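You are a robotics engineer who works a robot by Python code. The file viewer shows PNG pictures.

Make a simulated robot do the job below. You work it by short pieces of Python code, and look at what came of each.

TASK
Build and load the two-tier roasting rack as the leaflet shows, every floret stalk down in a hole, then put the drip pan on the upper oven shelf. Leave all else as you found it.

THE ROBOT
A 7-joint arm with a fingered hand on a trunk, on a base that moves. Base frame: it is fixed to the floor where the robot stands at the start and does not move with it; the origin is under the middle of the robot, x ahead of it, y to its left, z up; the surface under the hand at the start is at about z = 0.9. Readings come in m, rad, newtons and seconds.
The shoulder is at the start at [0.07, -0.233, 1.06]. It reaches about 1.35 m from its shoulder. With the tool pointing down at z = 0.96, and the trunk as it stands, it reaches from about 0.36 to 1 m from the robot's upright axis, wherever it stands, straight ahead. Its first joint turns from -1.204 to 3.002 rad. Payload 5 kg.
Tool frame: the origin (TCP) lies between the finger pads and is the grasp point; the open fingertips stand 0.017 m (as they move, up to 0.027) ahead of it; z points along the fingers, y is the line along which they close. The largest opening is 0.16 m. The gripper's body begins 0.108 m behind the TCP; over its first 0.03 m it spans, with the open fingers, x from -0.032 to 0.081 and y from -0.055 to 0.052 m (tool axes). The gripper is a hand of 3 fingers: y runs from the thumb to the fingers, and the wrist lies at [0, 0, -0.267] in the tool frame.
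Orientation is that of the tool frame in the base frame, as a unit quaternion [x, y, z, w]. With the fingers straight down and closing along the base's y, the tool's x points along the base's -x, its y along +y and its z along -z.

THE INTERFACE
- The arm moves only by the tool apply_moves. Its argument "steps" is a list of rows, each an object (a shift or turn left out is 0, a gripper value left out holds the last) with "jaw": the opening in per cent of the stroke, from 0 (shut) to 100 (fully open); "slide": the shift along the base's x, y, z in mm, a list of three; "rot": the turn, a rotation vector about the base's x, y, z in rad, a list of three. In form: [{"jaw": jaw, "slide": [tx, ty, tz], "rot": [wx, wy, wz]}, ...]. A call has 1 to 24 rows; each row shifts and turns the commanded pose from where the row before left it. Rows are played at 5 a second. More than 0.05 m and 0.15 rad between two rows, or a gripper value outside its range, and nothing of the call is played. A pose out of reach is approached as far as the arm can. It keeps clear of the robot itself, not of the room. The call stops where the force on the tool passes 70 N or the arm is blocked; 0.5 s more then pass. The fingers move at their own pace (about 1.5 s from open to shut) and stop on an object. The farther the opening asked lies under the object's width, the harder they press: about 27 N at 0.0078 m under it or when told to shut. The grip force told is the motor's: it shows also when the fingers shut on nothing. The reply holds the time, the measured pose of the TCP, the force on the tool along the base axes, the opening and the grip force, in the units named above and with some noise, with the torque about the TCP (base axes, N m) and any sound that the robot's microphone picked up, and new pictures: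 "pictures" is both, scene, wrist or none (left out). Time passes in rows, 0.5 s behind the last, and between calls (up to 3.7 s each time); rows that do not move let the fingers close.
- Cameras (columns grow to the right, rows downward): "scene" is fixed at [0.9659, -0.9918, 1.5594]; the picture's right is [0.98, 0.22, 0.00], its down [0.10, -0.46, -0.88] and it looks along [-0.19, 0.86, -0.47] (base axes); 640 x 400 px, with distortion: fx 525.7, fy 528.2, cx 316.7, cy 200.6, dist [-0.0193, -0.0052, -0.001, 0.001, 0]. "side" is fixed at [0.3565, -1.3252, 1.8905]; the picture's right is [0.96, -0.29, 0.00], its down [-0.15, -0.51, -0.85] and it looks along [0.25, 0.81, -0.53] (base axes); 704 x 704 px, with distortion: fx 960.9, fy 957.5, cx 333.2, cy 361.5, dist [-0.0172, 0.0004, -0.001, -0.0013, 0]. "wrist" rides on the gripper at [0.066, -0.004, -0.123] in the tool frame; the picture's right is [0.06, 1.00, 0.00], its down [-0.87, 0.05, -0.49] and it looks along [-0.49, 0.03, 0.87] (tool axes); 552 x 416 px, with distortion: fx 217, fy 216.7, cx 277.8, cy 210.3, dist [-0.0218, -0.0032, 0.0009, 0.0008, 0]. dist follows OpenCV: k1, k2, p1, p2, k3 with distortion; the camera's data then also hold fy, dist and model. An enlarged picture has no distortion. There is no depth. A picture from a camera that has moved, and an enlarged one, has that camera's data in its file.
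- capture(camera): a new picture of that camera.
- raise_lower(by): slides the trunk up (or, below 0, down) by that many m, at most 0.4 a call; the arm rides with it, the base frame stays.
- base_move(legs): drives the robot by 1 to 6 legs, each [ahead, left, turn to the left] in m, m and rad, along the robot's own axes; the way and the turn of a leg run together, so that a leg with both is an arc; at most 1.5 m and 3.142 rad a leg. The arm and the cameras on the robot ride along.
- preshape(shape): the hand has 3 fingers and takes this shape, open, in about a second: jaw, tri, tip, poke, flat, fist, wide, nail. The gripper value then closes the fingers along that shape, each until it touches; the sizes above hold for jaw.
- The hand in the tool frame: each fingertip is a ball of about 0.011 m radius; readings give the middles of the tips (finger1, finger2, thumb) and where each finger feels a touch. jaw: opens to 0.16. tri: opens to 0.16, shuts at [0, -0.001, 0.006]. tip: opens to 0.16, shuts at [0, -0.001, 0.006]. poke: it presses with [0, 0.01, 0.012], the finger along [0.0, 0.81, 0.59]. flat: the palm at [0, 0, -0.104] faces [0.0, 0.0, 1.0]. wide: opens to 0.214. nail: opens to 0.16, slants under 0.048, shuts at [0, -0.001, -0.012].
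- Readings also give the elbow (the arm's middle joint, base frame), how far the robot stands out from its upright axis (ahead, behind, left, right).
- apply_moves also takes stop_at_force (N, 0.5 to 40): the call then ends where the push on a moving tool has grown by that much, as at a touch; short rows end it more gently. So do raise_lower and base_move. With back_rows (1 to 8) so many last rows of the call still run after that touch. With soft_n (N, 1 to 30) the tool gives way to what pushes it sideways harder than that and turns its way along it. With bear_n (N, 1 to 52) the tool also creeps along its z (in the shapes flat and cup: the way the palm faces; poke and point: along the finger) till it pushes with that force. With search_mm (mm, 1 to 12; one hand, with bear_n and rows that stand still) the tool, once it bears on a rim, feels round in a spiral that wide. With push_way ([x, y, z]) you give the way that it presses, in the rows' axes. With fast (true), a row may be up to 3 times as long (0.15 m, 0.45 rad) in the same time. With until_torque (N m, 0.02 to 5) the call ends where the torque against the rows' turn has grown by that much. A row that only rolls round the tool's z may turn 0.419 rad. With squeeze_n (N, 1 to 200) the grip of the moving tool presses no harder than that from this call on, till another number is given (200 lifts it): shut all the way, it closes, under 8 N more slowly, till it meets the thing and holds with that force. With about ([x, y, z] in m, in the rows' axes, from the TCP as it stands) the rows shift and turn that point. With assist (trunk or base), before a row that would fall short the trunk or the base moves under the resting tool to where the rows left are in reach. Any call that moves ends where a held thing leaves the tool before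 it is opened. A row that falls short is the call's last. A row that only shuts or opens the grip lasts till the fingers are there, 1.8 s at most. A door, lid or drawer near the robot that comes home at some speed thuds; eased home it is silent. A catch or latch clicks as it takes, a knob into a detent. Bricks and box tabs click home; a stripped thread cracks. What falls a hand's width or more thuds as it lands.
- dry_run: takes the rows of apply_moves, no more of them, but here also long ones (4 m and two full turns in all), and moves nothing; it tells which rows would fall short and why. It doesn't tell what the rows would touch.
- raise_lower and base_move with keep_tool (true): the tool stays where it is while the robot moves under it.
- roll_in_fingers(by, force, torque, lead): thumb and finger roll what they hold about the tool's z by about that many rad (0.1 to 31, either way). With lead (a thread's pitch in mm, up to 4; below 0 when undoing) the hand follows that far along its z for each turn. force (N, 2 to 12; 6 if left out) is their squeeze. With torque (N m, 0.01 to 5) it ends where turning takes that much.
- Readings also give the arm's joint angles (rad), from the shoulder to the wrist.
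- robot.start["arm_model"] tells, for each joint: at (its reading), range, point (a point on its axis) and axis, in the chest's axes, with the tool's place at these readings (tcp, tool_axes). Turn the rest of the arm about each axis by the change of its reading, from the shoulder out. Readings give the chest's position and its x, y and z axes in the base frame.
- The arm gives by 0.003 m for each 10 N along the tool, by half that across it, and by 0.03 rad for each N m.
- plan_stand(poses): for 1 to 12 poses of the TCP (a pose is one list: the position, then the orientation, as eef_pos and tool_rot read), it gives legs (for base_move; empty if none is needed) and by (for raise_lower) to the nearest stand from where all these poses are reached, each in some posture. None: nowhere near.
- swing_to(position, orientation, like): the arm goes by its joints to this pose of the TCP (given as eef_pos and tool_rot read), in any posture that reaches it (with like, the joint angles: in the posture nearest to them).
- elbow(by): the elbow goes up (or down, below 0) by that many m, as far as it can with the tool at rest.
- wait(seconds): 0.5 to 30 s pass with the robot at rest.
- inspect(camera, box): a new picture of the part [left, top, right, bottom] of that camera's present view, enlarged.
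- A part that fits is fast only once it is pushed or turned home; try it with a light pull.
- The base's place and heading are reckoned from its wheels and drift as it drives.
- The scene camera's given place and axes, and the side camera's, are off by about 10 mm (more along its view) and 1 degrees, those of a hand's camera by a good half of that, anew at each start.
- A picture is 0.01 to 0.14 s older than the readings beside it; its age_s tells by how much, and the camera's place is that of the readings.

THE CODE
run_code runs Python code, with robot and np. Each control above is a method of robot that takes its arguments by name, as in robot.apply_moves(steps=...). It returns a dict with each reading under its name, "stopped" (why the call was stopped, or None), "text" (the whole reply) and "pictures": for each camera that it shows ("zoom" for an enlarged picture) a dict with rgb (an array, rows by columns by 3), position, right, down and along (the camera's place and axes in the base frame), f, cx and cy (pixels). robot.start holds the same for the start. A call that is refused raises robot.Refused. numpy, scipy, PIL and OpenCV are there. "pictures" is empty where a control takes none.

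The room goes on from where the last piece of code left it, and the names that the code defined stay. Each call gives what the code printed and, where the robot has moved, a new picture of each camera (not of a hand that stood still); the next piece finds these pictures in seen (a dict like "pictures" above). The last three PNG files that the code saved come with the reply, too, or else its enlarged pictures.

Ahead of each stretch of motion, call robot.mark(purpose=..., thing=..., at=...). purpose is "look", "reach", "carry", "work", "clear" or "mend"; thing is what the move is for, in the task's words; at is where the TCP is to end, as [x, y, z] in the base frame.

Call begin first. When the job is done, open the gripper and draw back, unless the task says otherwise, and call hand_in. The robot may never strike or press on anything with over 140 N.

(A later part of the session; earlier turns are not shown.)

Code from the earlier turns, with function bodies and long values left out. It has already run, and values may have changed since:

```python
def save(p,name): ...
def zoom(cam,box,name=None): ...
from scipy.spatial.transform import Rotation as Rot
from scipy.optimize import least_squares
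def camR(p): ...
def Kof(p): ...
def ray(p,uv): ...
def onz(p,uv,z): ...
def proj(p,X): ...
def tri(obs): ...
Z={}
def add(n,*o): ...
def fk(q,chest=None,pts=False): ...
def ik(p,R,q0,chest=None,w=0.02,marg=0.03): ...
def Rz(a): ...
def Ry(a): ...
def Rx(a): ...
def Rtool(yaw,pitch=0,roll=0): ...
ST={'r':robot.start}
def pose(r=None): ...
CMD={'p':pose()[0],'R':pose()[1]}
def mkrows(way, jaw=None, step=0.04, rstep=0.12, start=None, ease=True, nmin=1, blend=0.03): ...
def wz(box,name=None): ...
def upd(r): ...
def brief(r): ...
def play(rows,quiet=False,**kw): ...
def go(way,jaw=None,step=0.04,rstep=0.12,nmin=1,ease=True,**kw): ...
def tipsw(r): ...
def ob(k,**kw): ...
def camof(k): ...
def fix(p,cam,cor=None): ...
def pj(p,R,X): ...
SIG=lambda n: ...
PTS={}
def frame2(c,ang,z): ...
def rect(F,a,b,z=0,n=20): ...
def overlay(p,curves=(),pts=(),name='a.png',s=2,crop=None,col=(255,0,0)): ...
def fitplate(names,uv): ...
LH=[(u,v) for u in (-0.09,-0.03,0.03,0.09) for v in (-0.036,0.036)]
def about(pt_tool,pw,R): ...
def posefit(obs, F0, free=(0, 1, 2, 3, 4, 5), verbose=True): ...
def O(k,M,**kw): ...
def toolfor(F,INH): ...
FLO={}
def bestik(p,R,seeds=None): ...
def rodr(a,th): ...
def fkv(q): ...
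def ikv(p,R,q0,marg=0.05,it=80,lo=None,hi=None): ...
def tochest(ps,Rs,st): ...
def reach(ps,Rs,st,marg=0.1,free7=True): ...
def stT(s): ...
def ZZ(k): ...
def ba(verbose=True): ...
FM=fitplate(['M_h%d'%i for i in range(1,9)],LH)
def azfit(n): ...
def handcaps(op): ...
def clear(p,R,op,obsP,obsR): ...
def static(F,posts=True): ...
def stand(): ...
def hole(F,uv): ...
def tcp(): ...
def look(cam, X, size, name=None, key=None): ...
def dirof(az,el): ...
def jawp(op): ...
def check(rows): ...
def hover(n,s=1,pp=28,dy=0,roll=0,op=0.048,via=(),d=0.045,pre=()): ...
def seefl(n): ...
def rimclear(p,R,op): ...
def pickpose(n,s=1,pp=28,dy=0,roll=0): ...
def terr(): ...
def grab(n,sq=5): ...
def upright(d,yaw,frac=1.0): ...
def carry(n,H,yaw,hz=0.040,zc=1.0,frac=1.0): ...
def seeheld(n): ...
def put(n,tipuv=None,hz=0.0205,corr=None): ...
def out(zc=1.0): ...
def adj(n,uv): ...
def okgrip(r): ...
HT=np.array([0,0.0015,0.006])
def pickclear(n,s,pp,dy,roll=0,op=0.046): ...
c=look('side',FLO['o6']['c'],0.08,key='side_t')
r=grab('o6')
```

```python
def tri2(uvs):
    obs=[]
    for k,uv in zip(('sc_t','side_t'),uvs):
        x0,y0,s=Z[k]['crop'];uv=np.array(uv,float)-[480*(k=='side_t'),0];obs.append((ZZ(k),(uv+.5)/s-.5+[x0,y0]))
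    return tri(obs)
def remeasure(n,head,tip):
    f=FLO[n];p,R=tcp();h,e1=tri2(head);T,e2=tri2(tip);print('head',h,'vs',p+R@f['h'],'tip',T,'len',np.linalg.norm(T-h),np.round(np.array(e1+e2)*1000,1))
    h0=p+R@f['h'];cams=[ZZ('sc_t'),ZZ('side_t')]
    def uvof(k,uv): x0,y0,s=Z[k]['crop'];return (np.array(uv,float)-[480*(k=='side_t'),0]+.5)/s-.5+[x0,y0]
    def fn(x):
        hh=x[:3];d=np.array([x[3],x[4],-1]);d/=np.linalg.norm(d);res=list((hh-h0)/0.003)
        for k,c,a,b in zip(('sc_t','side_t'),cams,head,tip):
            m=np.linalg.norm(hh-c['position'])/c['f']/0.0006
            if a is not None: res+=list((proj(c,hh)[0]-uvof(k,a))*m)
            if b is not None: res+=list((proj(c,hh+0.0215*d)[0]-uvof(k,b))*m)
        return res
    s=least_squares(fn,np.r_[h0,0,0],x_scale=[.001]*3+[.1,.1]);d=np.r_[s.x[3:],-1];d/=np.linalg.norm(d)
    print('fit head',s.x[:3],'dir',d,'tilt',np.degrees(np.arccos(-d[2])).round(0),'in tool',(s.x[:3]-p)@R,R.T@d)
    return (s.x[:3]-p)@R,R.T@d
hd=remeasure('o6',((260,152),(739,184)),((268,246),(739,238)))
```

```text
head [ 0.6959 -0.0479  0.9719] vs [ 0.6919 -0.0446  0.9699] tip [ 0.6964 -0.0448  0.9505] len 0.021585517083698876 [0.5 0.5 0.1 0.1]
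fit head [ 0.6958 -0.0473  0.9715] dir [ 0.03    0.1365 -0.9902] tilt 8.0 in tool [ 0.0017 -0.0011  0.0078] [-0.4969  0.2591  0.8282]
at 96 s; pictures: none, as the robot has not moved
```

```python
FLO['o6']['h'],FLO['o6']['d']=hd
put('o6',hz=0.022)
print(pickclear('o3',1,26,0))
def hover(n,s=1,pp=26,dy=0,roll=0,op=0.047,via=(),d=0.045,still=1):
    p,R=pickpose(n,s,pp,dy,roll);FLO[n].update(s=s,pp=pp,dy=dy,roll=roll,op=op)
    robot.mark(purpose='reach',thing=('coated' if n[0]=='o' else 'plain')+' floret',at=p.tolist())
    h=p-R[:,2]*d
    rows=mkrows(list(via)+[(h-R[:,2]*0.03,R),(h,R)],step=0.045,rstep=0.14)
    for row in rows[2:]: row['jaw']=jawp(op)
    if not check(rows): return
    r=play(rows+[{}]*still);seefl(n)
hover('o3',via=out())
look('scene',FLO['o6']['H'],0.08,'b.png')
```

```text
move [ -6.    1.2 -19.4]
F [0.3, 0.4, 0.1] stopped in row 5: the force on the tool changed by as much as was asked; the commanded pose now lies on the row's line, as far along as the tool got 0.0279
   tcp err mm [-1.5 -0.3 -0.4] deg [0.14 0.05 0.08]
{}
t 102.0 p [0.5649 0.2881 0.9703] err mm [ 1.1 -0.7 -0.1] rot [ 0.26 -0.15  0.3 ] F [0.5, -0.7, 1.3] M [0.03, 0.04, 0.0] open 0.0466 grip 0.1 stop None
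    joint angles: [1.895, 0.087, -2.304, 1.957, -1.234, 0.234, 0.365] | joints allow a turn about the tool's z of: [2.618, -3.316]
o3 predicted head, tip [[278.0, 211.0], [280.0, 144.0]]
at 102 s; pictures: scene, wrist, side, a.png, b.png
```

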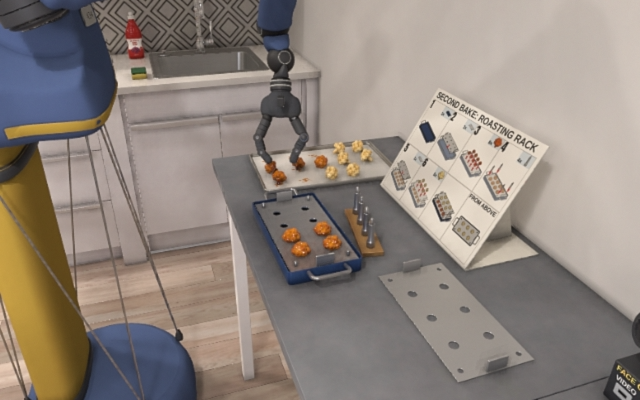

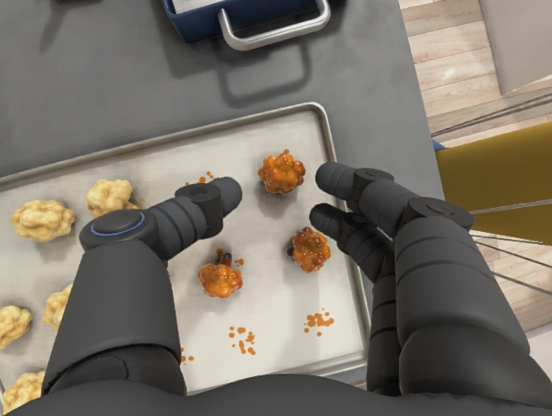

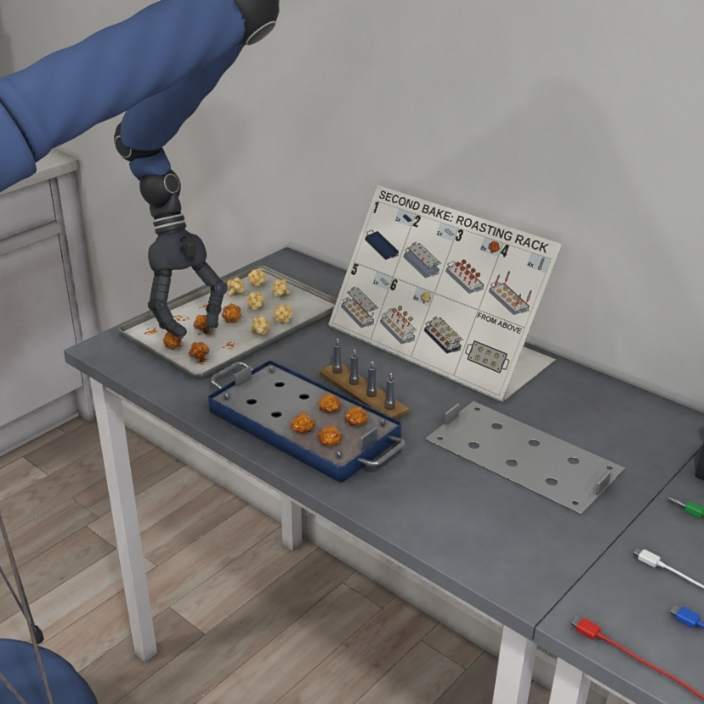

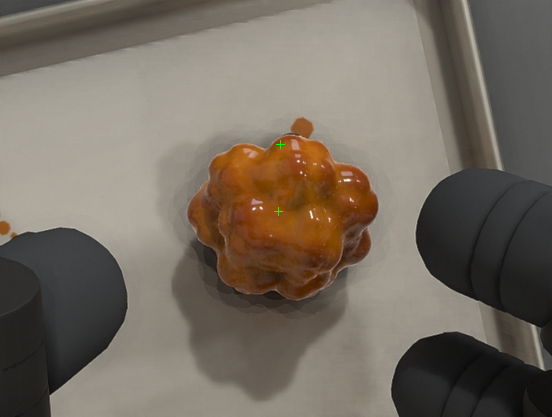

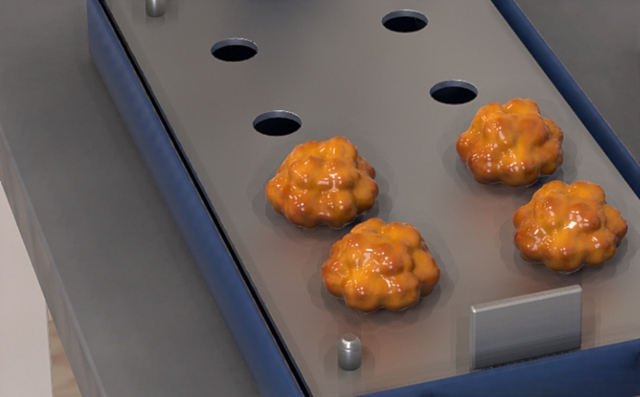

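```python
def pickpose(n,s=1,pp=26,dy=0,roll=0):
    f=FLO[n];R=Rtool((f['az']-180 if s==1 else f['az'])+dy,pp*s,roll);p=f['c']-R@HT
    zmin=0.9253+0.015*abs(R[2,0])+0.03*abs(R[2,1])
    if p[2]<zmin: p=p-R[:,2]*(zmin-p[2])/(-R[2,2])*0.5;p[2]=zmin
    return p,R
adj('o3',(283,216))
r=grab('o3')
if okgrip(r): carry('o3',hole(FM,LH[3]),103)
```

```text
adj [-1.3  0.8  0. ]
F [-0.2, 0.8, -0.1] None
   tcp err mm [ 0.3 -1.2 -1.4] deg [ 0.13 -0.08  0.19]
t 104.2 p [0.567  0.2705 0.9324] err mm [ 0.2 -0.3  0.5] rot [ 0.19 -0.24  0.31] F [0.0, 0.5, 0.1] M [0.05, 0.0, -0.01] open 0.0269 grip 5.0 stop None
    mean force: [-0.06, 0.01, 0.32] | touch: [[0.0105, 0.0172, 0.0065], [-0.0092, 0.0184, 0.0097], [-0.0017, -0.0177, 0.0101]] | joint angles: [1.843, 0.096, -2.347, 1.95, -1.206, 0.169, 0.367] | joints allow a turn about the tool's z of: [2.618, -3.316]
[[0.0148, 0.0253, 0.0071], [-0.0146, 0.0245, 0.0073], [-0.0005, -0.0266, 0.0053]]
in hand [-0.0009  0.0018  0.0066] [0.4408 0.0045 0.8976]
t 106.8 p [0.7193 0.0444 0.9754] err mm [-1.3  1.2 -0.4] rot [ 0.17 -0.36 -0.17] F [-0.5, -0.7, -0.7] M [-0.03, -0.03, -0.03] open 0.0256 grip 5.1 stop None
    touch: [[0.0108, 0.0175, 0.0073], [-0.0105, 0.0172, 0.0107], [-0.0008, -0.0173, 0.01]] | joint angles: [2.0, 1.234, -2.417, 2.042, -0.735, 0.175, -0.585] | joints allow a turn about the tool's z of: [3.665, -2.443]
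   tcp err mm [-0.2  0.8 -0.8] deg [ 0.17 -0.33 -0.2 ]
scene predicted head, tip, hole [[243.0, 153.0], [243.0, 246.0], [241.0, 329.0]]
side predicted head, tip, hole [[719.0, 184.0], [721.0, 243.0], [722.0, 296.0]]
at 107 s; pictures: scene, wrist, side, a.png
```

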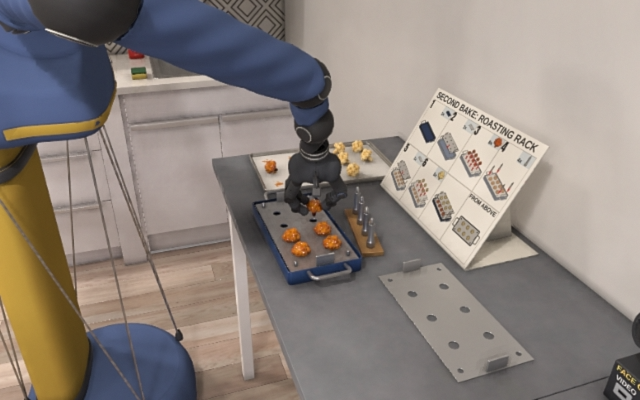

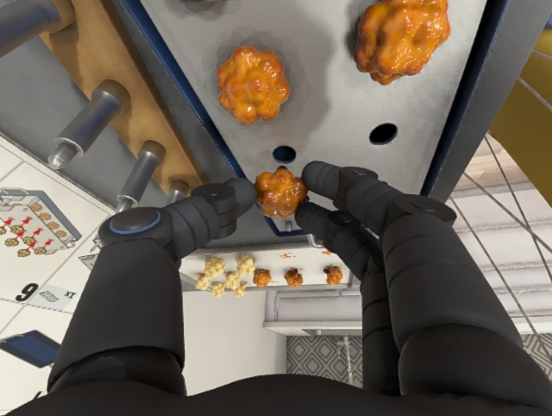

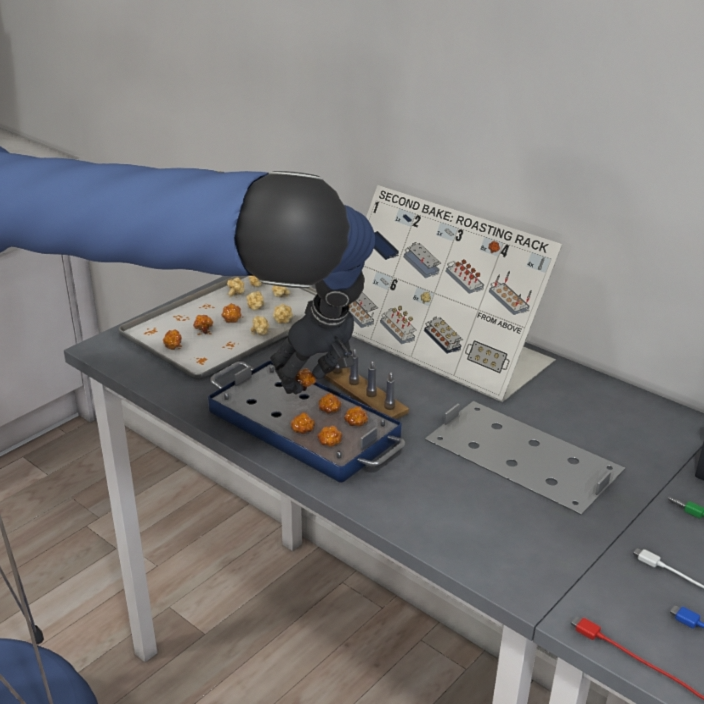

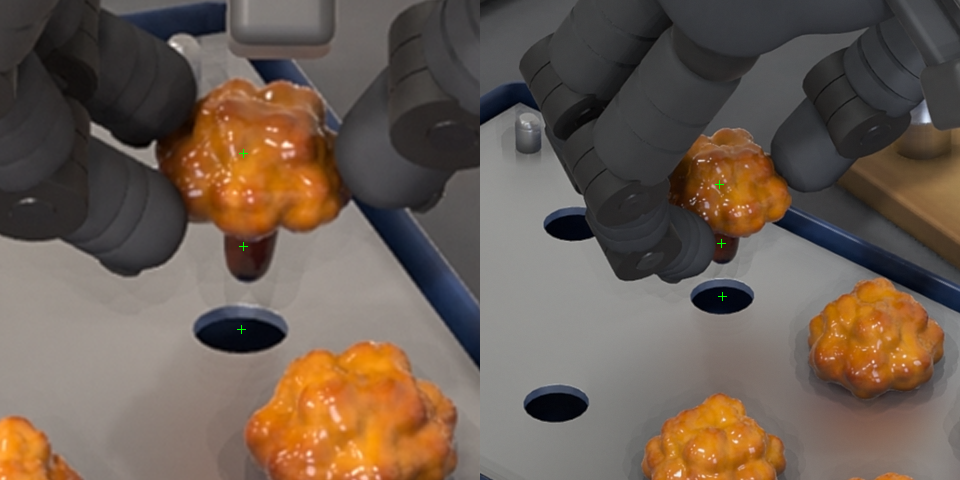

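```python
put('o3',((248,258),(723,250)),hz=0.0195)
for n in('o2','o8'): FLO[n]['c'][2]=0.9242
print(pickclear('o2',-1,26,0),rimclear(*pickpose('o2',-1),0.047))
hover('o2',s=-1,via=out(),still=2)
```

```text
tip seen - predicted mm [ 0.9  0.7 -2.9]
move [ -0.8  -1.5 -16.8]
F [-0.9, 0.2, 0.4] None 0.0256
   tcp err mm [ 0.6 -0.5 -1.2] deg [-0.02 -0.36 -0.14]
{} (array([78.,  5.]), np.float64(3.9))
t 112.5 p [0.5085 0.3053 0.9724] err mm [-0.8 -1.1  0.1] rot [-0.07  0.07  0.13] F [-0.6, -0.1, -0.4] M [-0.05, 0.01, 0.02] open 0.0473 grip 0.1 stop None
    mean force: [-0.14, 0.27, -0.13] | joint angles: [1.632, 0.482, -2.039, 2.402, -1.208, -0.733, 1.522] | joints allow a turn about the tool's z of: [1.396, -4.538]
o2 predicted head, tip [[278.0, 210.0], [275.0, 221.0]]
at 113 s; pictures: scene, wrist, side, a.png
```

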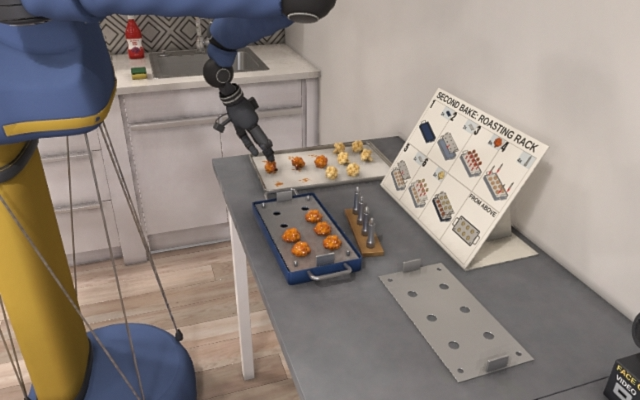

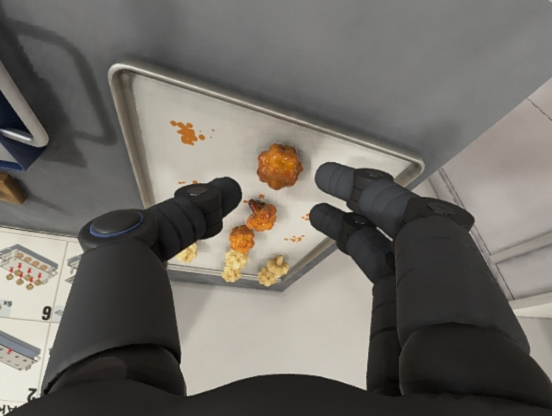

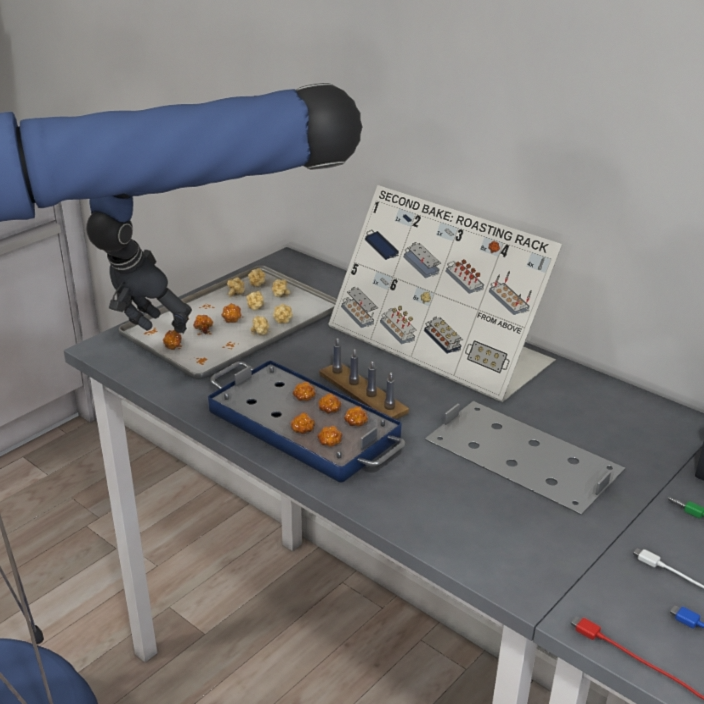

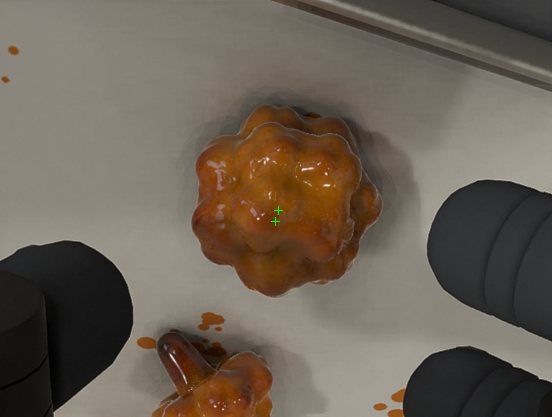

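```python
adj('o2',(283,206))
r=grab('o2')
if okgrip(r): carry('o2',hole(FM,LH[2]),84)
```

```text
adj [-1.6 -0.3  0. ]
F [0.1, 0.0, -0.4] None
   tcp err mm [-0.1  0.5 -0.4] deg [-0.12  0.03  0.04]
t 114.9 p [0.5232 0.3209 0.9313] err mm [ 1.5  0.8 -0.6] rot [-0.07  0.07  0.13] F [0.0, 0.3, 0.4] M [-0.02, 0.01, 0.01] open 0.0292 grip 4.2 stop None
    mean force: [-0.2, 0.05, 0.07] | touch: [[0.0094, 0.0188, 0.0067], [-0.0106, 0.0181, 0.0069], [0.0003, -0.0174, 0.004]] | joint angles: [1.58, 0.489, -2.051, 2.328, -1.143, -0.763, 1.417] | joints allow a turn about the tool's z of: [1.571, -4.538]
[[0.015, 0.0265, 0.006], [-0.0153, 0.0247, 0.0073], [0.0002, -0.0258, 0.0046]]
in hand [0.0004 0.001  0.0079] [-0.4398 -0.0005  0.8981]
t 117.6 p [0.6591 0.0148 0.9768] err mm [ 0.   3.9 -0.3] rot [-0.18 -0.12  0.21] F [0.2, 0.1, -0.3] M [-0.02, 0.0, 0.0] open 0.0285 grip 5.9 stop None
    touch: [[0.0102, 0.0187, 0.007], [-0.0123, 0.0168, 0.0064], [-0.0001, -0.0163, 0.0039]] | joint angles: [1.902, 0.672, -2.368, 2.077, -1.379, 0.082, 0.271] | joints allow a turn about the tool's z of: [2.618, -3.142]
   tcp err mm [1.3 1.9 0.6] deg [-0.04 -0.03  0.06]
scene predicted head, tip, hole [[244.0, 147.0], [246.0, 243.0], [239.0, 334.0]]
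side predicted head, tip, hole [[720.0, 180.0], [722.0, 240.0], [722.0, 300.0]]
at 118 s; pictures: scene, wrist, side, a.png
```

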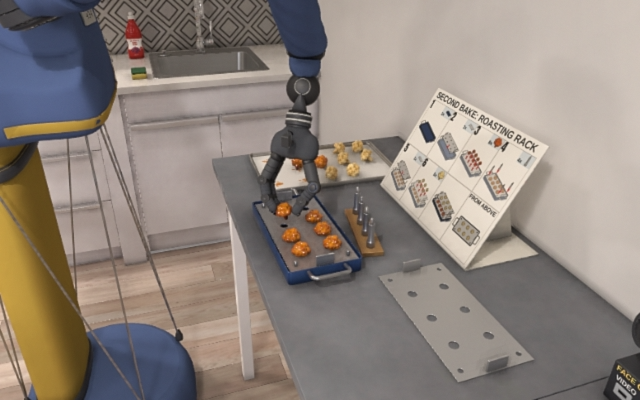

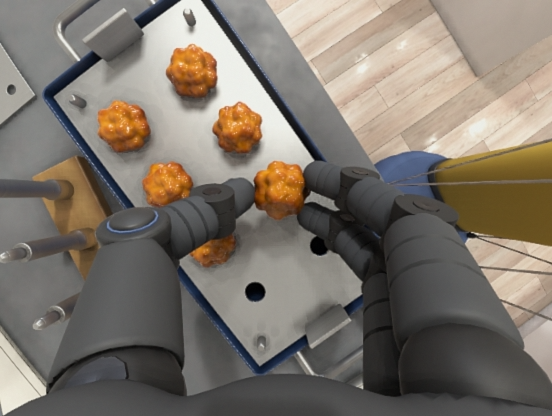

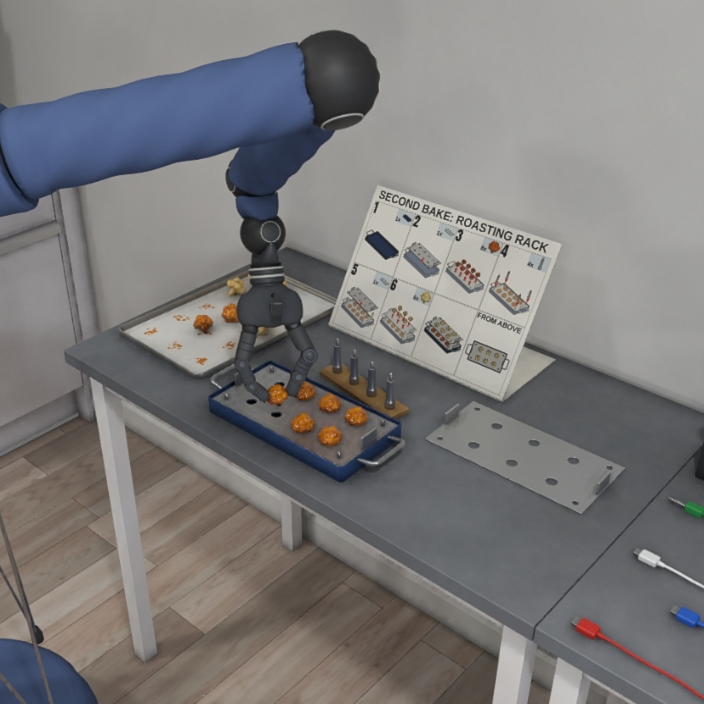

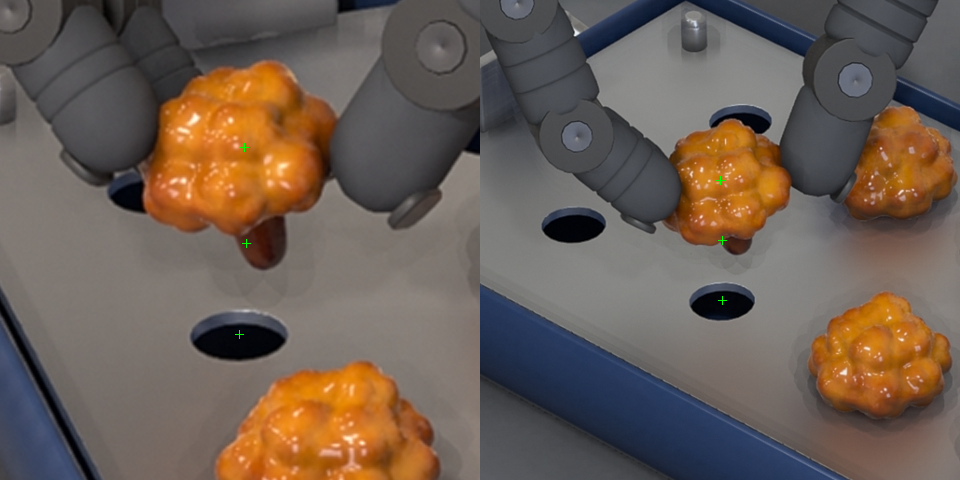

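```python
def put(n,hz=0.021,frac=0.8):
    f=FLO[n];p,R=tcp();tip=f['h']+0.0215*f['d'];w=R@f['d'];ax=np.cross(w,[0,0,-1]);ang=np.arctan2(np.linalg.norm(ax),-w[2])
    dR=Rot.from_rotvec(ax/np.linalg.norm(ax)*ang*frac).as_matrix() if ang>np.radians(9) else np.eye(3)
    R2=dR@R;p2=f['H']+[0,0,hz-0.0215]-R2@tip
    S,Rr,_=handcaps(0.03);low=((p2+S@R2.T)[:,2]-Rr).min()-f['H'][2];
    if low<0.0015: p2[2]+=min(0.0015-low,0.003)
    d=p2-p;print('move',np.round(d*1000,1),'low',round(low*1000,1),'turn',np.degrees(ang).round(0));Rn=dR@CMD['R']
    r=go([(CMD['p']+d*[1,1,0.4],Rn),(CMD['p']+d,Rn)],step=0.007,rstep=0.07,stop_at_force=3,quiet=True);print('F',r['wrist_force'],r['stopped'],r['opening']);p,R=terr()
    print('tip in hole frame mm',np.round((p+R@tip-f['H'])*1000,1))
    robot.mark(purpose='clear',thing=('coated' if n[0]=='o' else 'plain')+' floret',at=(CMD['p']+[0,0,0.03]).tolist())
    r=play([{'jaw':jawp(0.042)}],quiet=True)
def headmodel(n):
    f=FLO[n];d=dirof(f['az'],38);a=np.cross(d,[0,0,1]);a/=np.linalg.norm(a);b=np.cross(d,a)
    P=[f['c']+0.002*d+0.012*(a*np.cos(t)+b*np.sin(t)) for t in np.linspace(0,2*np.pi,10,endpoint=False)]+[f['c']-0.002*d,f['c']+0.012*d,f['c']+0.021*d]
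    return np.array(P),np.array([0.0088]*10+[0.0145,0.006,0.005])
def pickclear(n,s,pp,dy,roll=0,op=0.046,gone=()):
    p,R=pickpose(n,s,pp,dy,roll);return {m:round(clear(p,R,op,*headmodel(m))*1000) for m in FLO if m!=n and 'H' not in FLO[m] and m not in gone and clear(p,R,op,*headmodel(m))<0.015}
dys=[-25,-20,-15,-10,-5,0,5,10,15,20,25]
for n in('o5','o8'):
    for s in(1,-1):
        for pp in(26,18): print(n,s,pp,[min(list(pickclear(n,s,pp,dy,op=0.044).values())+[15]) for dy in dys])
FLO['o2']['h'],FLO['o2']['d']=remeasure('o2',((241,147),(727,183)),((263,246),(738,240)))
put('o2')
```

```text
o5 1 26 [6, 3, 0, -2, -3, -3, -3, -2, -2, 0, 2]
o5 1 18 [8, 5, 2, -1, -3, -4, -4, -3, -3, -2, 0]
o5 -1 26 [-6, -8, -8, -6, -7, -5, -3, 0, 4, 5, 5]
o5 -1 18 [-4, -6, -6, -6, -5, -5, -3, 0, 3, 2, 2]
o8 1 26 [1, -1, -2, -1, 0, 2, 1, -1, -2, -3, -4]
o8 1 18 [1, 0, 0, 1, 3, 5, 2, 0, -2, -3, -4]
o8 -1 26 [2, 4, 0, -3, -6, -7, -7, -9, -9, -7, -4]
o8 -1 18 [3, 6, 2, -1, -3, -5, -6, -7, -8, -7, -5]
head [0.6598 0.0039 0.9733] vs [0.659  0.0091 0.9708] tip [0.663  0.0066 0.9509] len 0.02282049928034737 [0.4 0.4 0.1 0.1]
fit head [0.6597 0.0055 0.9723] dir [ 0.1539  0.0408 -0.9872] tilt 9.0 in tool [ 0.0042 -0.0001  0.0081] [-0.4855 -0.1488  0.8615]
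move [ -2.1   1.6 -21.4] low 5.8 turn 9.0
F [0.3, -0.5, -0.5] None 0.0285
   tcp err mm [ 0.6 -0.1  0. ] deg [-0.18 -0.31  0.09]
tip in hole frame mm [-0.5 -2.1 -1.1]
at 120 s; pictures: scene, wrist, side
```

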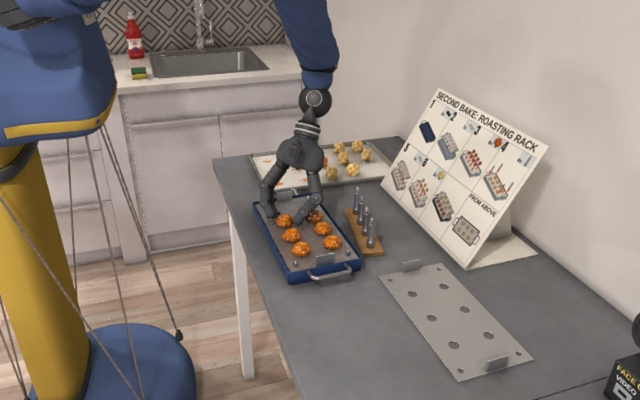

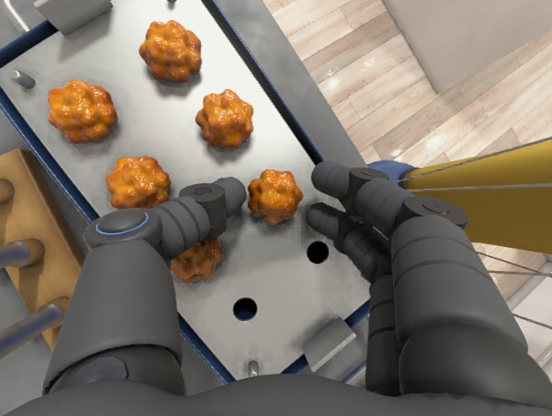

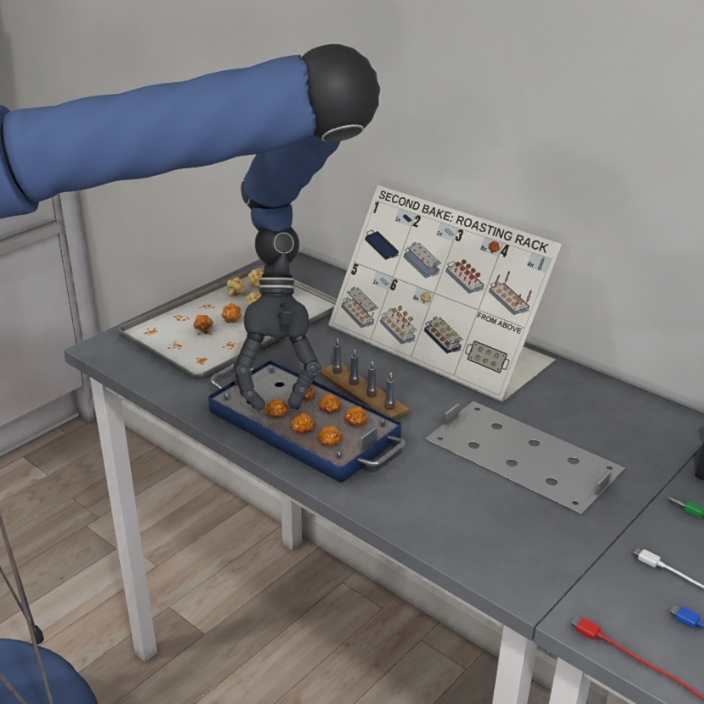

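```python
hover('o5',s=1,pp=24,dy=-24,via=out(),op=0.0455,still=2)
```

```text
t 123.5 p [0.6009 0.3934 0.9715] err mm [ 0.1  1.6 -1. ] rot [ 0.15 -0.28  0.35] F [1.3, -0.7, 0.6] M [-0.05, 0.01, 0.0] open 0.0451 grip 0.2 stop None
    mean force: [0.14, -0.19, -0.39] | joint angles: [1.827, 0.044, -2.262, 1.611, -1.239, 0.48, 0.597] | joints allow a turn about the tool's z of: [2.443, -3.665]
o5 predicted head, tip [[280.0, 213.0], [252.0, 148.0]]
at 124 s; pictures: scene, wrist, side, a.png
```

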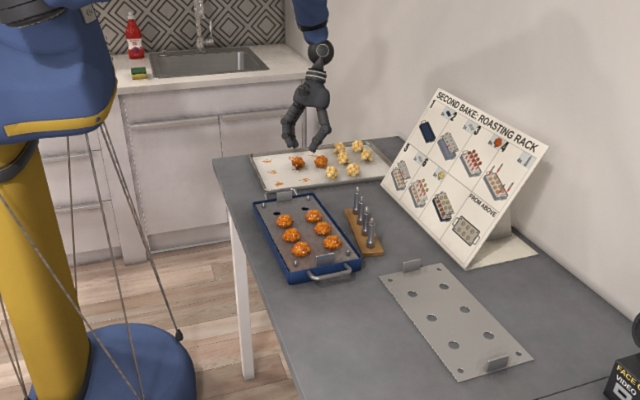

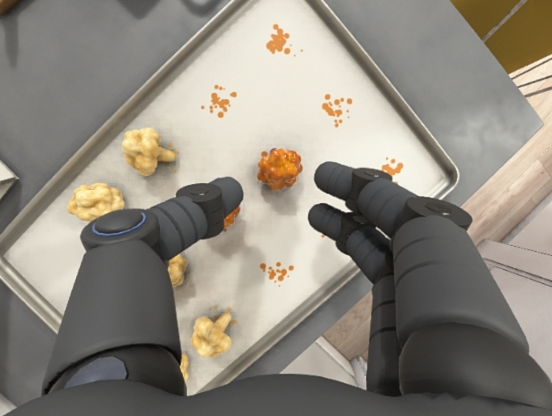

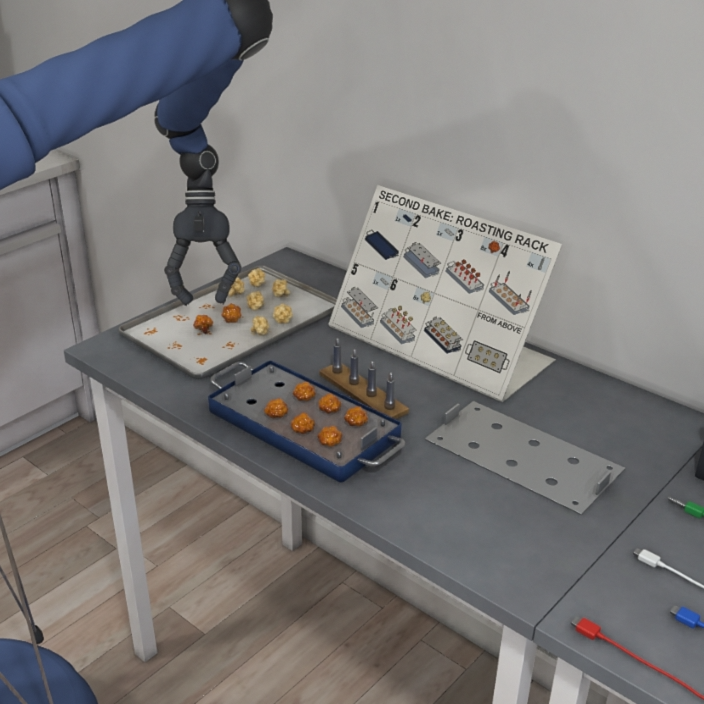

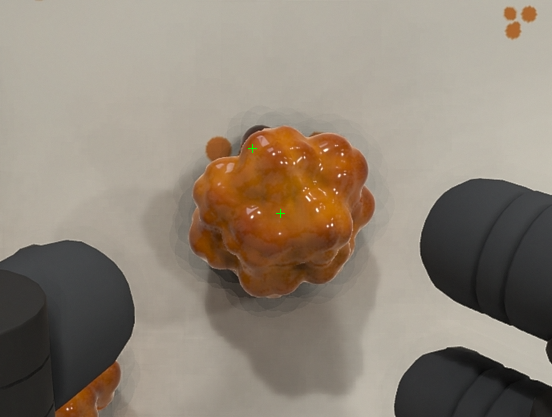

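```python
def bestyaw(n,H,yaws,F,frac=1.0,posts=True,placed=None):
    f=FLO[n];done=[g['H']+[0,0,0.008] for m,g in FLO.items() if 'H' in g and m!=n and m[0]==n[0]];a,b=static(F,posts)
    oP=np.vstack([a]+done);oR=np.r_[b,np.full(len(done),0.0205)];Rs_=[upright(f['d'],y,frac) for y in yaws];ps_=[H+[0,0,0.0]-R@(f['h']+0.0215*f['d']) for R in Rs_]
    q,e=reach(ps_,Rs_,stand());cl=np.array([round(clear(p,R,0.042,oP,oR)*1000) if ee<0.002 else -99 for p,R,ee in zip(ps_,Rs_,e)])
    print(dict(zip(yaws,cl.tolist())));y0=(f['az']-180*(f['s']==1)+f['dy'])
    return yaws[int(np.argmax(np.minimum(cl,12)-0.03*np.abs((np.array(yaws)-y0+180)%360-180)))]
adj('o5',(282,212))
r=grab('o5')
if okgrip(r): H=hole(FM,LH[1]);carry('o5',H,bestyaw('o5',H,list(range(70,160,10)),FM,0.85),frac=0.85)
```

```text
adj [-0.5 -0.   0. ]
F [-0.8, 1.1, 0.2] None
   tcp err mm [1.8 0.1 0.6] deg [ 0.03 -0.3   0.25]
t 125.8 p [0.5945 0.3747 0.9322] err mm [-0.7  0.6  0.8] rot [ 0.07 -0.34  0.37] F [0.5, 0.1, 0.7] M [-0.02, 0.0, 0.0] open 0.0293 grip 4.7 stop None
    mean force: [-0.17, -0.09, 0.28] | touch: [[0.0135, 0.0183, 0.01], [-0.0108, 0.0149, 0.0063], [-0.0004, -0.0161, 0.0049]] | joint angles: [1.782, 0.058, -2.288, 1.628, -1.204, 0.426, 0.618] | joints allow a turn about the tool's z of: [2.443, -3.665]
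[[0.0155, 0.026, 0.0072], [-0.0149, 0.0236, 0.0059], [0.0, -0.0261, 0.0045]]
in hand [-0.0005  0.0019  0.0088] [ 0.4094 -0.3144  0.8565]
{70: 3, 80: 11, 90: 18, 100: 22, 110: 20, 120: 18, 130: 21, 140: 16, 150: 11}
t 128.3 p [0.6889 0.0934 0.9782] err mm [ 0.4 -1.2  0.8] rot [ 0.15 -0.05 -0.03] F [0.0, 0.3, -0.5] M [0.01, 0.01, -0.01] open 0.0287 grip 4.6 stop None
    touch: [[0.0135, 0.0175, 0.0098], [-0.0118, 0.0145, 0.0072], [-0.0009, -0.0168, 0.0053]] | joint angles: [1.883, 1.087, -2.295, 1.983, -0.82, 0.319, -0.239] | joints allow a turn about the tool's z of: [3.316, -2.793]
   tcp err mm [-0.7 -1.8  0.8] deg [0.18 0.07 0.05]
scene predicted head, tip, hole [[237.0, 153.0], [240.0, 248.0], [246.0, 329.0]]
side predicted head, tip, hole [[716.0, 184.0], [723.0, 244.0], [725.0, 296.0]]
at 128 s; pictures: scene, wrist, side, a.png
```

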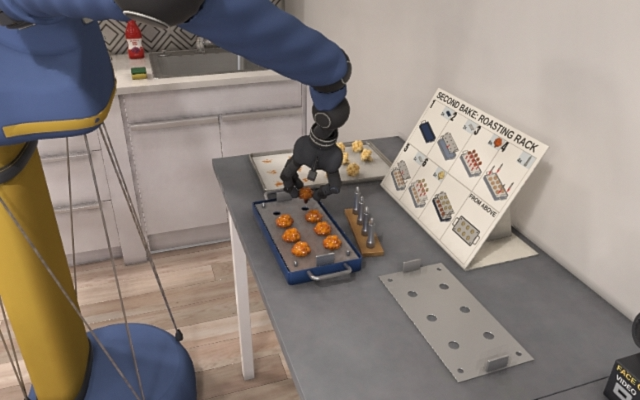

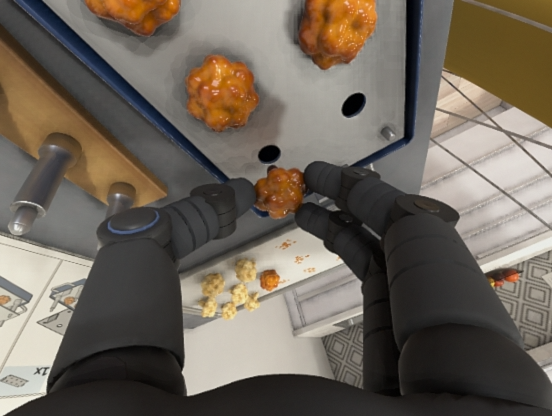

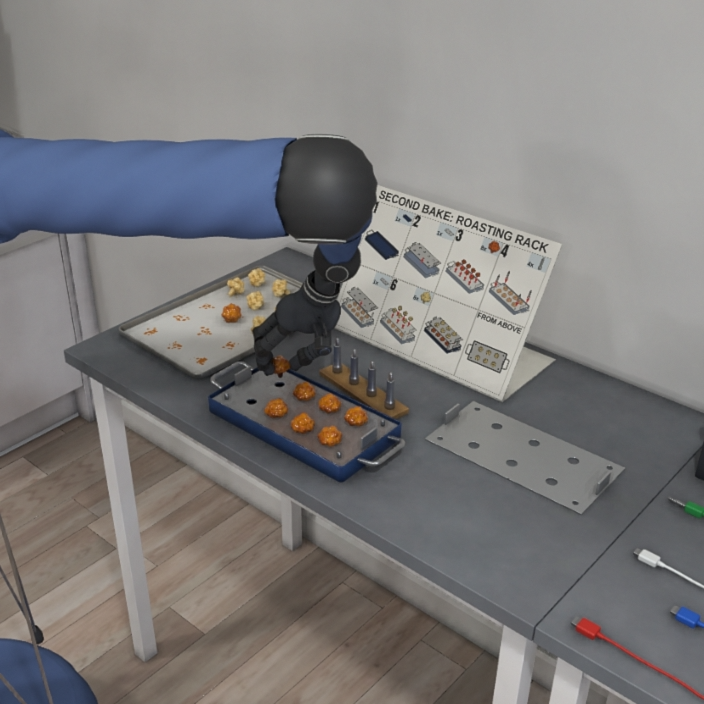

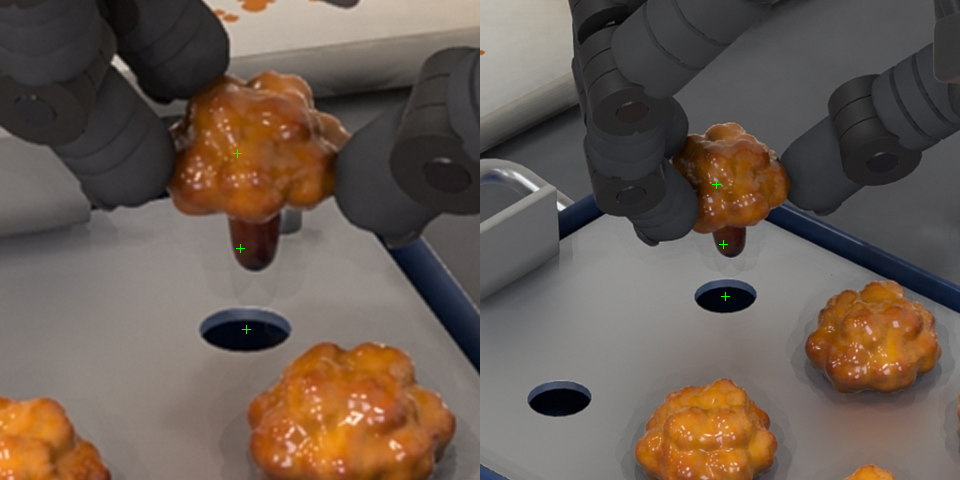

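```python
FLO['o5']['h'],FLO['o5']['d']=remeasure('o5',((257,148),(730,179)),((255,248),(731,243)))
put('o5')
print([pickclear('o8',-1,26,dy) for dy in(0,5,10)])
hover('o8',s=-1,dy=4,via=out(),still=2)
```

```text
head [0.6878 0.0959 0.9726] vs [0.6836 0.0963 0.971 ] tip [0.6875 0.0958 0.9497] len 0.022877582256864735 [0.3 0.3 0.2 0.2]
fit head [0.6877 0.0969 0.9719] dir [-0.0112 -0.0946 -0.9954] tilt 5.0 in tool [-0.0015 -0.0018  0.0071] [ 0.4429 -0.2549  0.8595]
move [ -2.1   1.9 -20.7] low 4.2 turn 5.0
F [-0.6, 0.7, -0.7] None 0.0282
   tcp err mm [ 1.  -0.6 -0.2] deg [0.07 0.   0.04]
tip in hole frame mm [ 1.7  1.1 -1.5]
[{'y3': 15}, {}, {}]
t 133.4 p [0.6546 0.3727 0.974 ] err mm [-0.3  2.   1.7] rot [ 0.13 -0.15  0.31] F [0.1, -0.7, -0.6] M [-0.01, -0.02, -0.01] open 0.0466 grip 0.0 stop None
    mean force: [0.0, 0.4, -0.26] | joint angles: [1.672, 0.696, -2.037, 2.044, -0.735, -0.25, 0.25] | joints allow a turn about the tool's z of: [2.793, -3.316]
o8 predicted head, tip [[278.0, 213.0], [270.0, 224.0]]
at 133 s; pictures: scene, wrist, side, a.png
```

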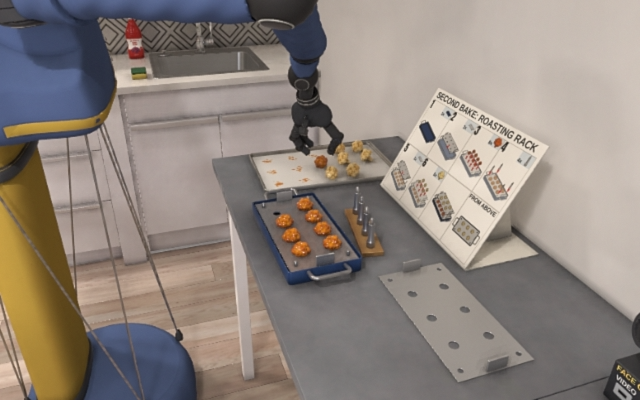

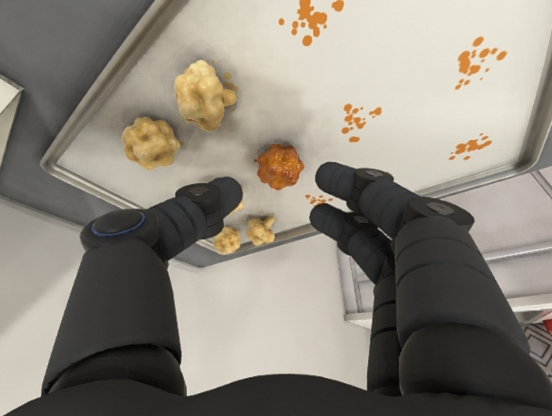

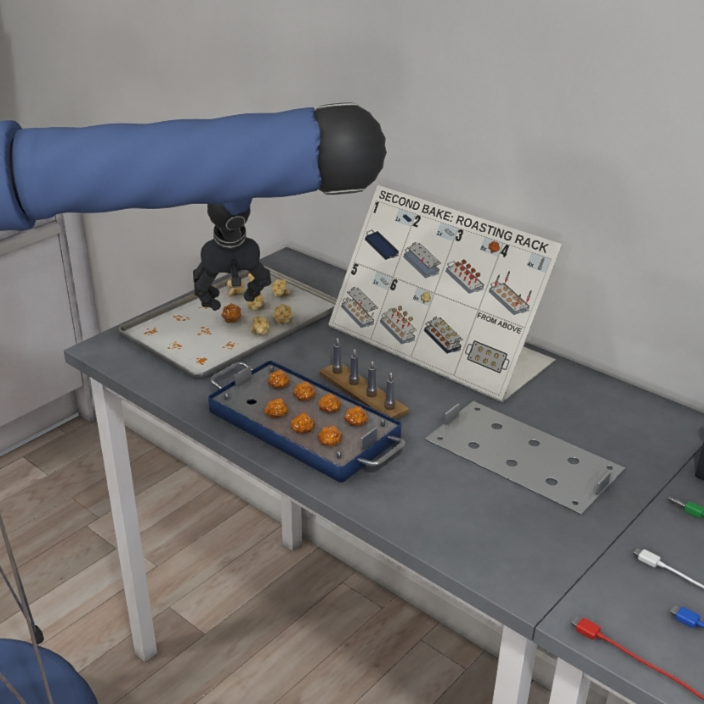

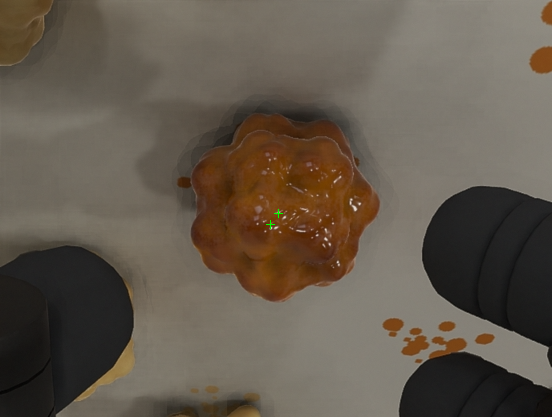

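```python
adj('o8',(283,210))
r=grab('o8')
if okgrip(r): H=hole(FM,LH[0]);carry('o8',H,bestyaw('o8',H,list(range(40,170,10)),FM,0.9),frac=0.9)
```

```text
adj [-1.1 -1.   0. ]
F [0.6, 0.2, -0.2] None
   tcp err mm [-1.  -0.1 -0.5] deg [ 0.13 -0.01  0.23]
t 135.8 p [0.6566 0.3903 0.9331] err mm [-0.   1.   1.2] rot [ 0.13 -0.15  0.31] F [0.1, 0.1, -0.4] M [0.01, 0.01, 0.02] open 0.0298 grip 5.1 stop None
    mean force: [-0.17, -0.07, 0.11] | touch: [[0.0099, 0.0185, 0.0086], [-0.0107, 0.0189, 0.007], [-0.0013, -0.0163, 0.0065]] | joint angles: [1.606, 0.656, -2.037, 1.984, -0.7, -0.278, 0.215] | joints allow a turn about the tool's z of: [2.967, -3.316]
[[0.015, 0.0257, 0.0066], [-0.0157, 0.027, 0.0064], [0.0002, -0.0256, 0.0045]]
in hand [0.0001 0.0007 0.0076] [-0.4345 -0.0585  0.8988]
{40: -2, 50: 1, 60: 5, 70: 4, 80: 1, 90: 1, 100: 3, 110: 5, 120: 5, 130: 7, 140: 11, 150: 14, 160: 10}
t 139.0 p [0.6242 0.0602 0.977 ] err mm [ 0.6  0.9 -0.1] rot [ 0.15 -0.25  0.22] F [0.8, -0.4, 0.2] M [0.03, 0.04, 0.02] open 0.0284 grip 4.8 stop None
    touch: [[0.0106, 0.019, 0.0073], [-0.0107, 0.0195, 0.0077], [-0.0008, -0.016, 0.008]] | joint angles: [1.888, 0.609, -2.375, 2.353, -1.333, -0.386, -0.476] | joints allow a turn about the tool's z of: [3.491, -2.443]
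   tcp err mm [1.1 0.7 1.7] deg [ 0.19 -0.11  0.09]
scene predicted head, tip, hole [[243.0, 150.0], [243.0, 241.0], [239.0, 332.0]]
side predicted head, tip, hole [[721.0, 181.0], [721.0, 240.0], [721.0, 300.0]]
at 139 s; pictures: scene, wrist, side, a.png
```

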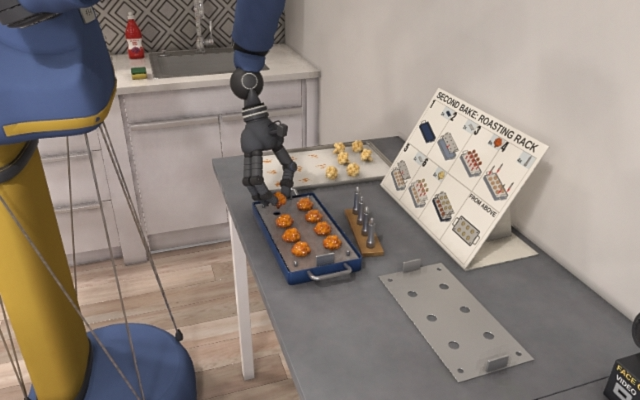

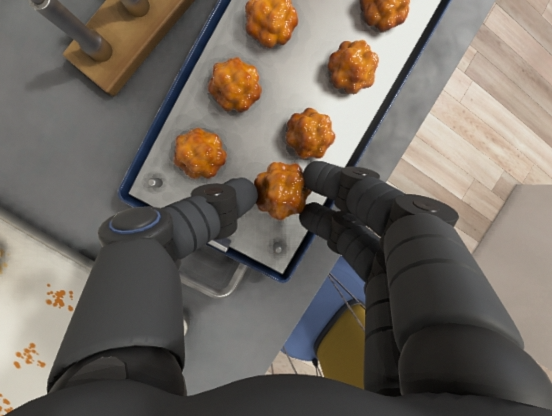

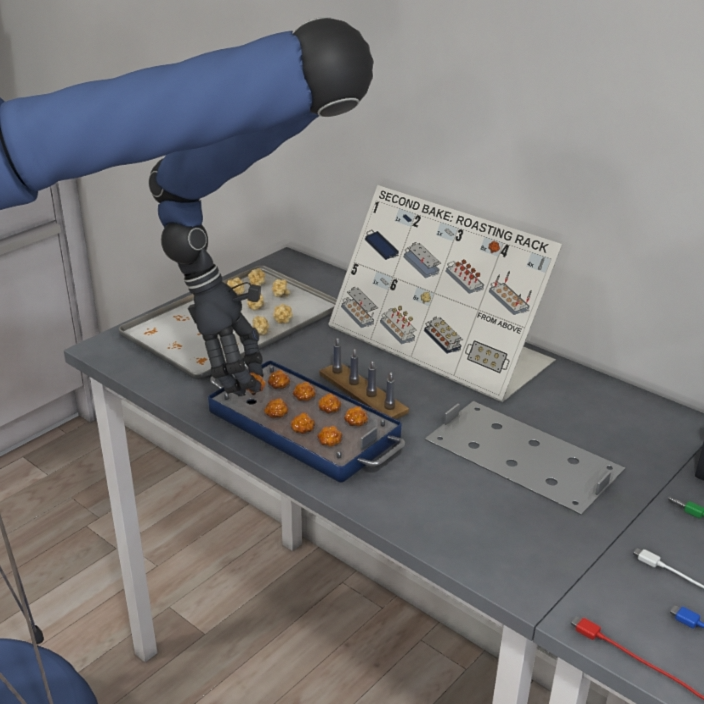

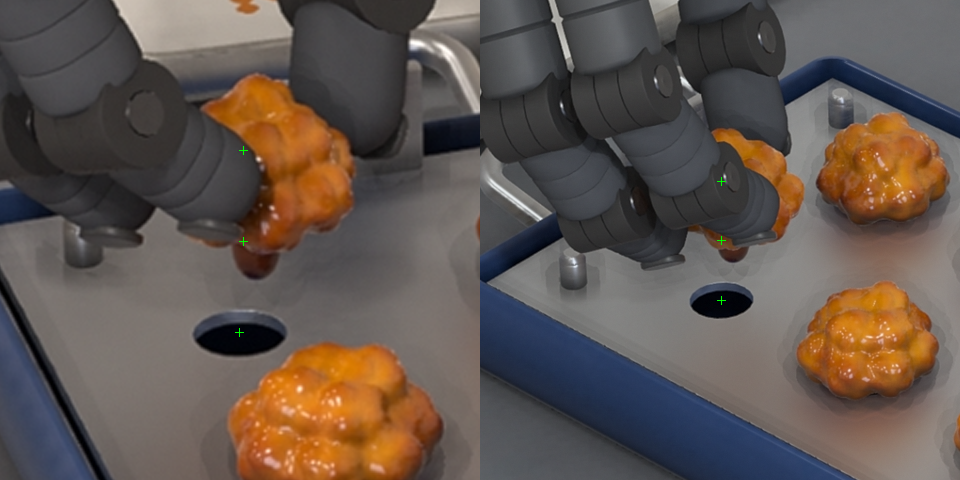

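```python
FLO['o8']['h'],FLO['o8']['d']=remeasure('o8',((262,162),(740,190)),((256,257),(734,248)))
put('o8')
PY=111.5
P1=PTS['post1']
robot.mark(purpose='reach',thing='post',at=(P1+[0,0,-0.021]).tolist())
rows=mkrows(out(1.02)+[(P1+[-0.01,0,0.05],Rtool(PY)),(P1+[0,0,0.035],Rtool(PY))],step=0.04)
for row in rows[4:]: row['jaw']=jawp(0.028)
if check(rows): r=play(rows+[{}])
look('scene',PTS['post2']*0.5+PTS['post3']*0.5-[0,0,0.04],0.08,'a.png','sc_p')
look('side',PTS['post2']*0.5+PTS['post3']*0.5-[0,0,0.04],0.18,'b.png','side_p')
look('wrist',P1-[0,0,0.02],0.09,'c.png','w9')
```

```text
head [0.6317 0.0537 0.971 ] vs [0.6268 0.0575 0.9719] tip [0.6294 0.056  0.9488] len 0.022445238649921963 [0.7 0.7 0.  0. ]
fit head [0.6316 0.0548 0.9704] dir [-0.0972  0.0402 -0.9945] tilt 6.0 in tool [0.0045 0.0006 0.0111] [-0.4875 -0.0341  0.8725]
move [ -4.5   1.8 -19.3] low 8.1 turn 6.0
F [0.6, -0.3, -0.7] None 0.0278
   tcp err mm [1.5 1.  0. ] deg [ 0.18 -0.14  0.12]
tip in hole frame mm [ 0.5  0.3 -2.2]
t 144.4 p [0.8042 0.1333 1.0209] err mm [-1.6 -0.7  0.1] rot [ 0.13 -0.22  0.2 ] F [0.3, -0.2, -0.3] M [0.02, 0.01, 0.03] open 0.0299 grip 0.1 stop None
    joint angles: [1.911, 0.806, -2.204, 1.836, -1.143, 0.119, -0.506] | joints allow a turn about the tool's z of: [3.491, -2.443]
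at 144 s; pictures: scene, wrist, side, a.png, b.png, c.png
```

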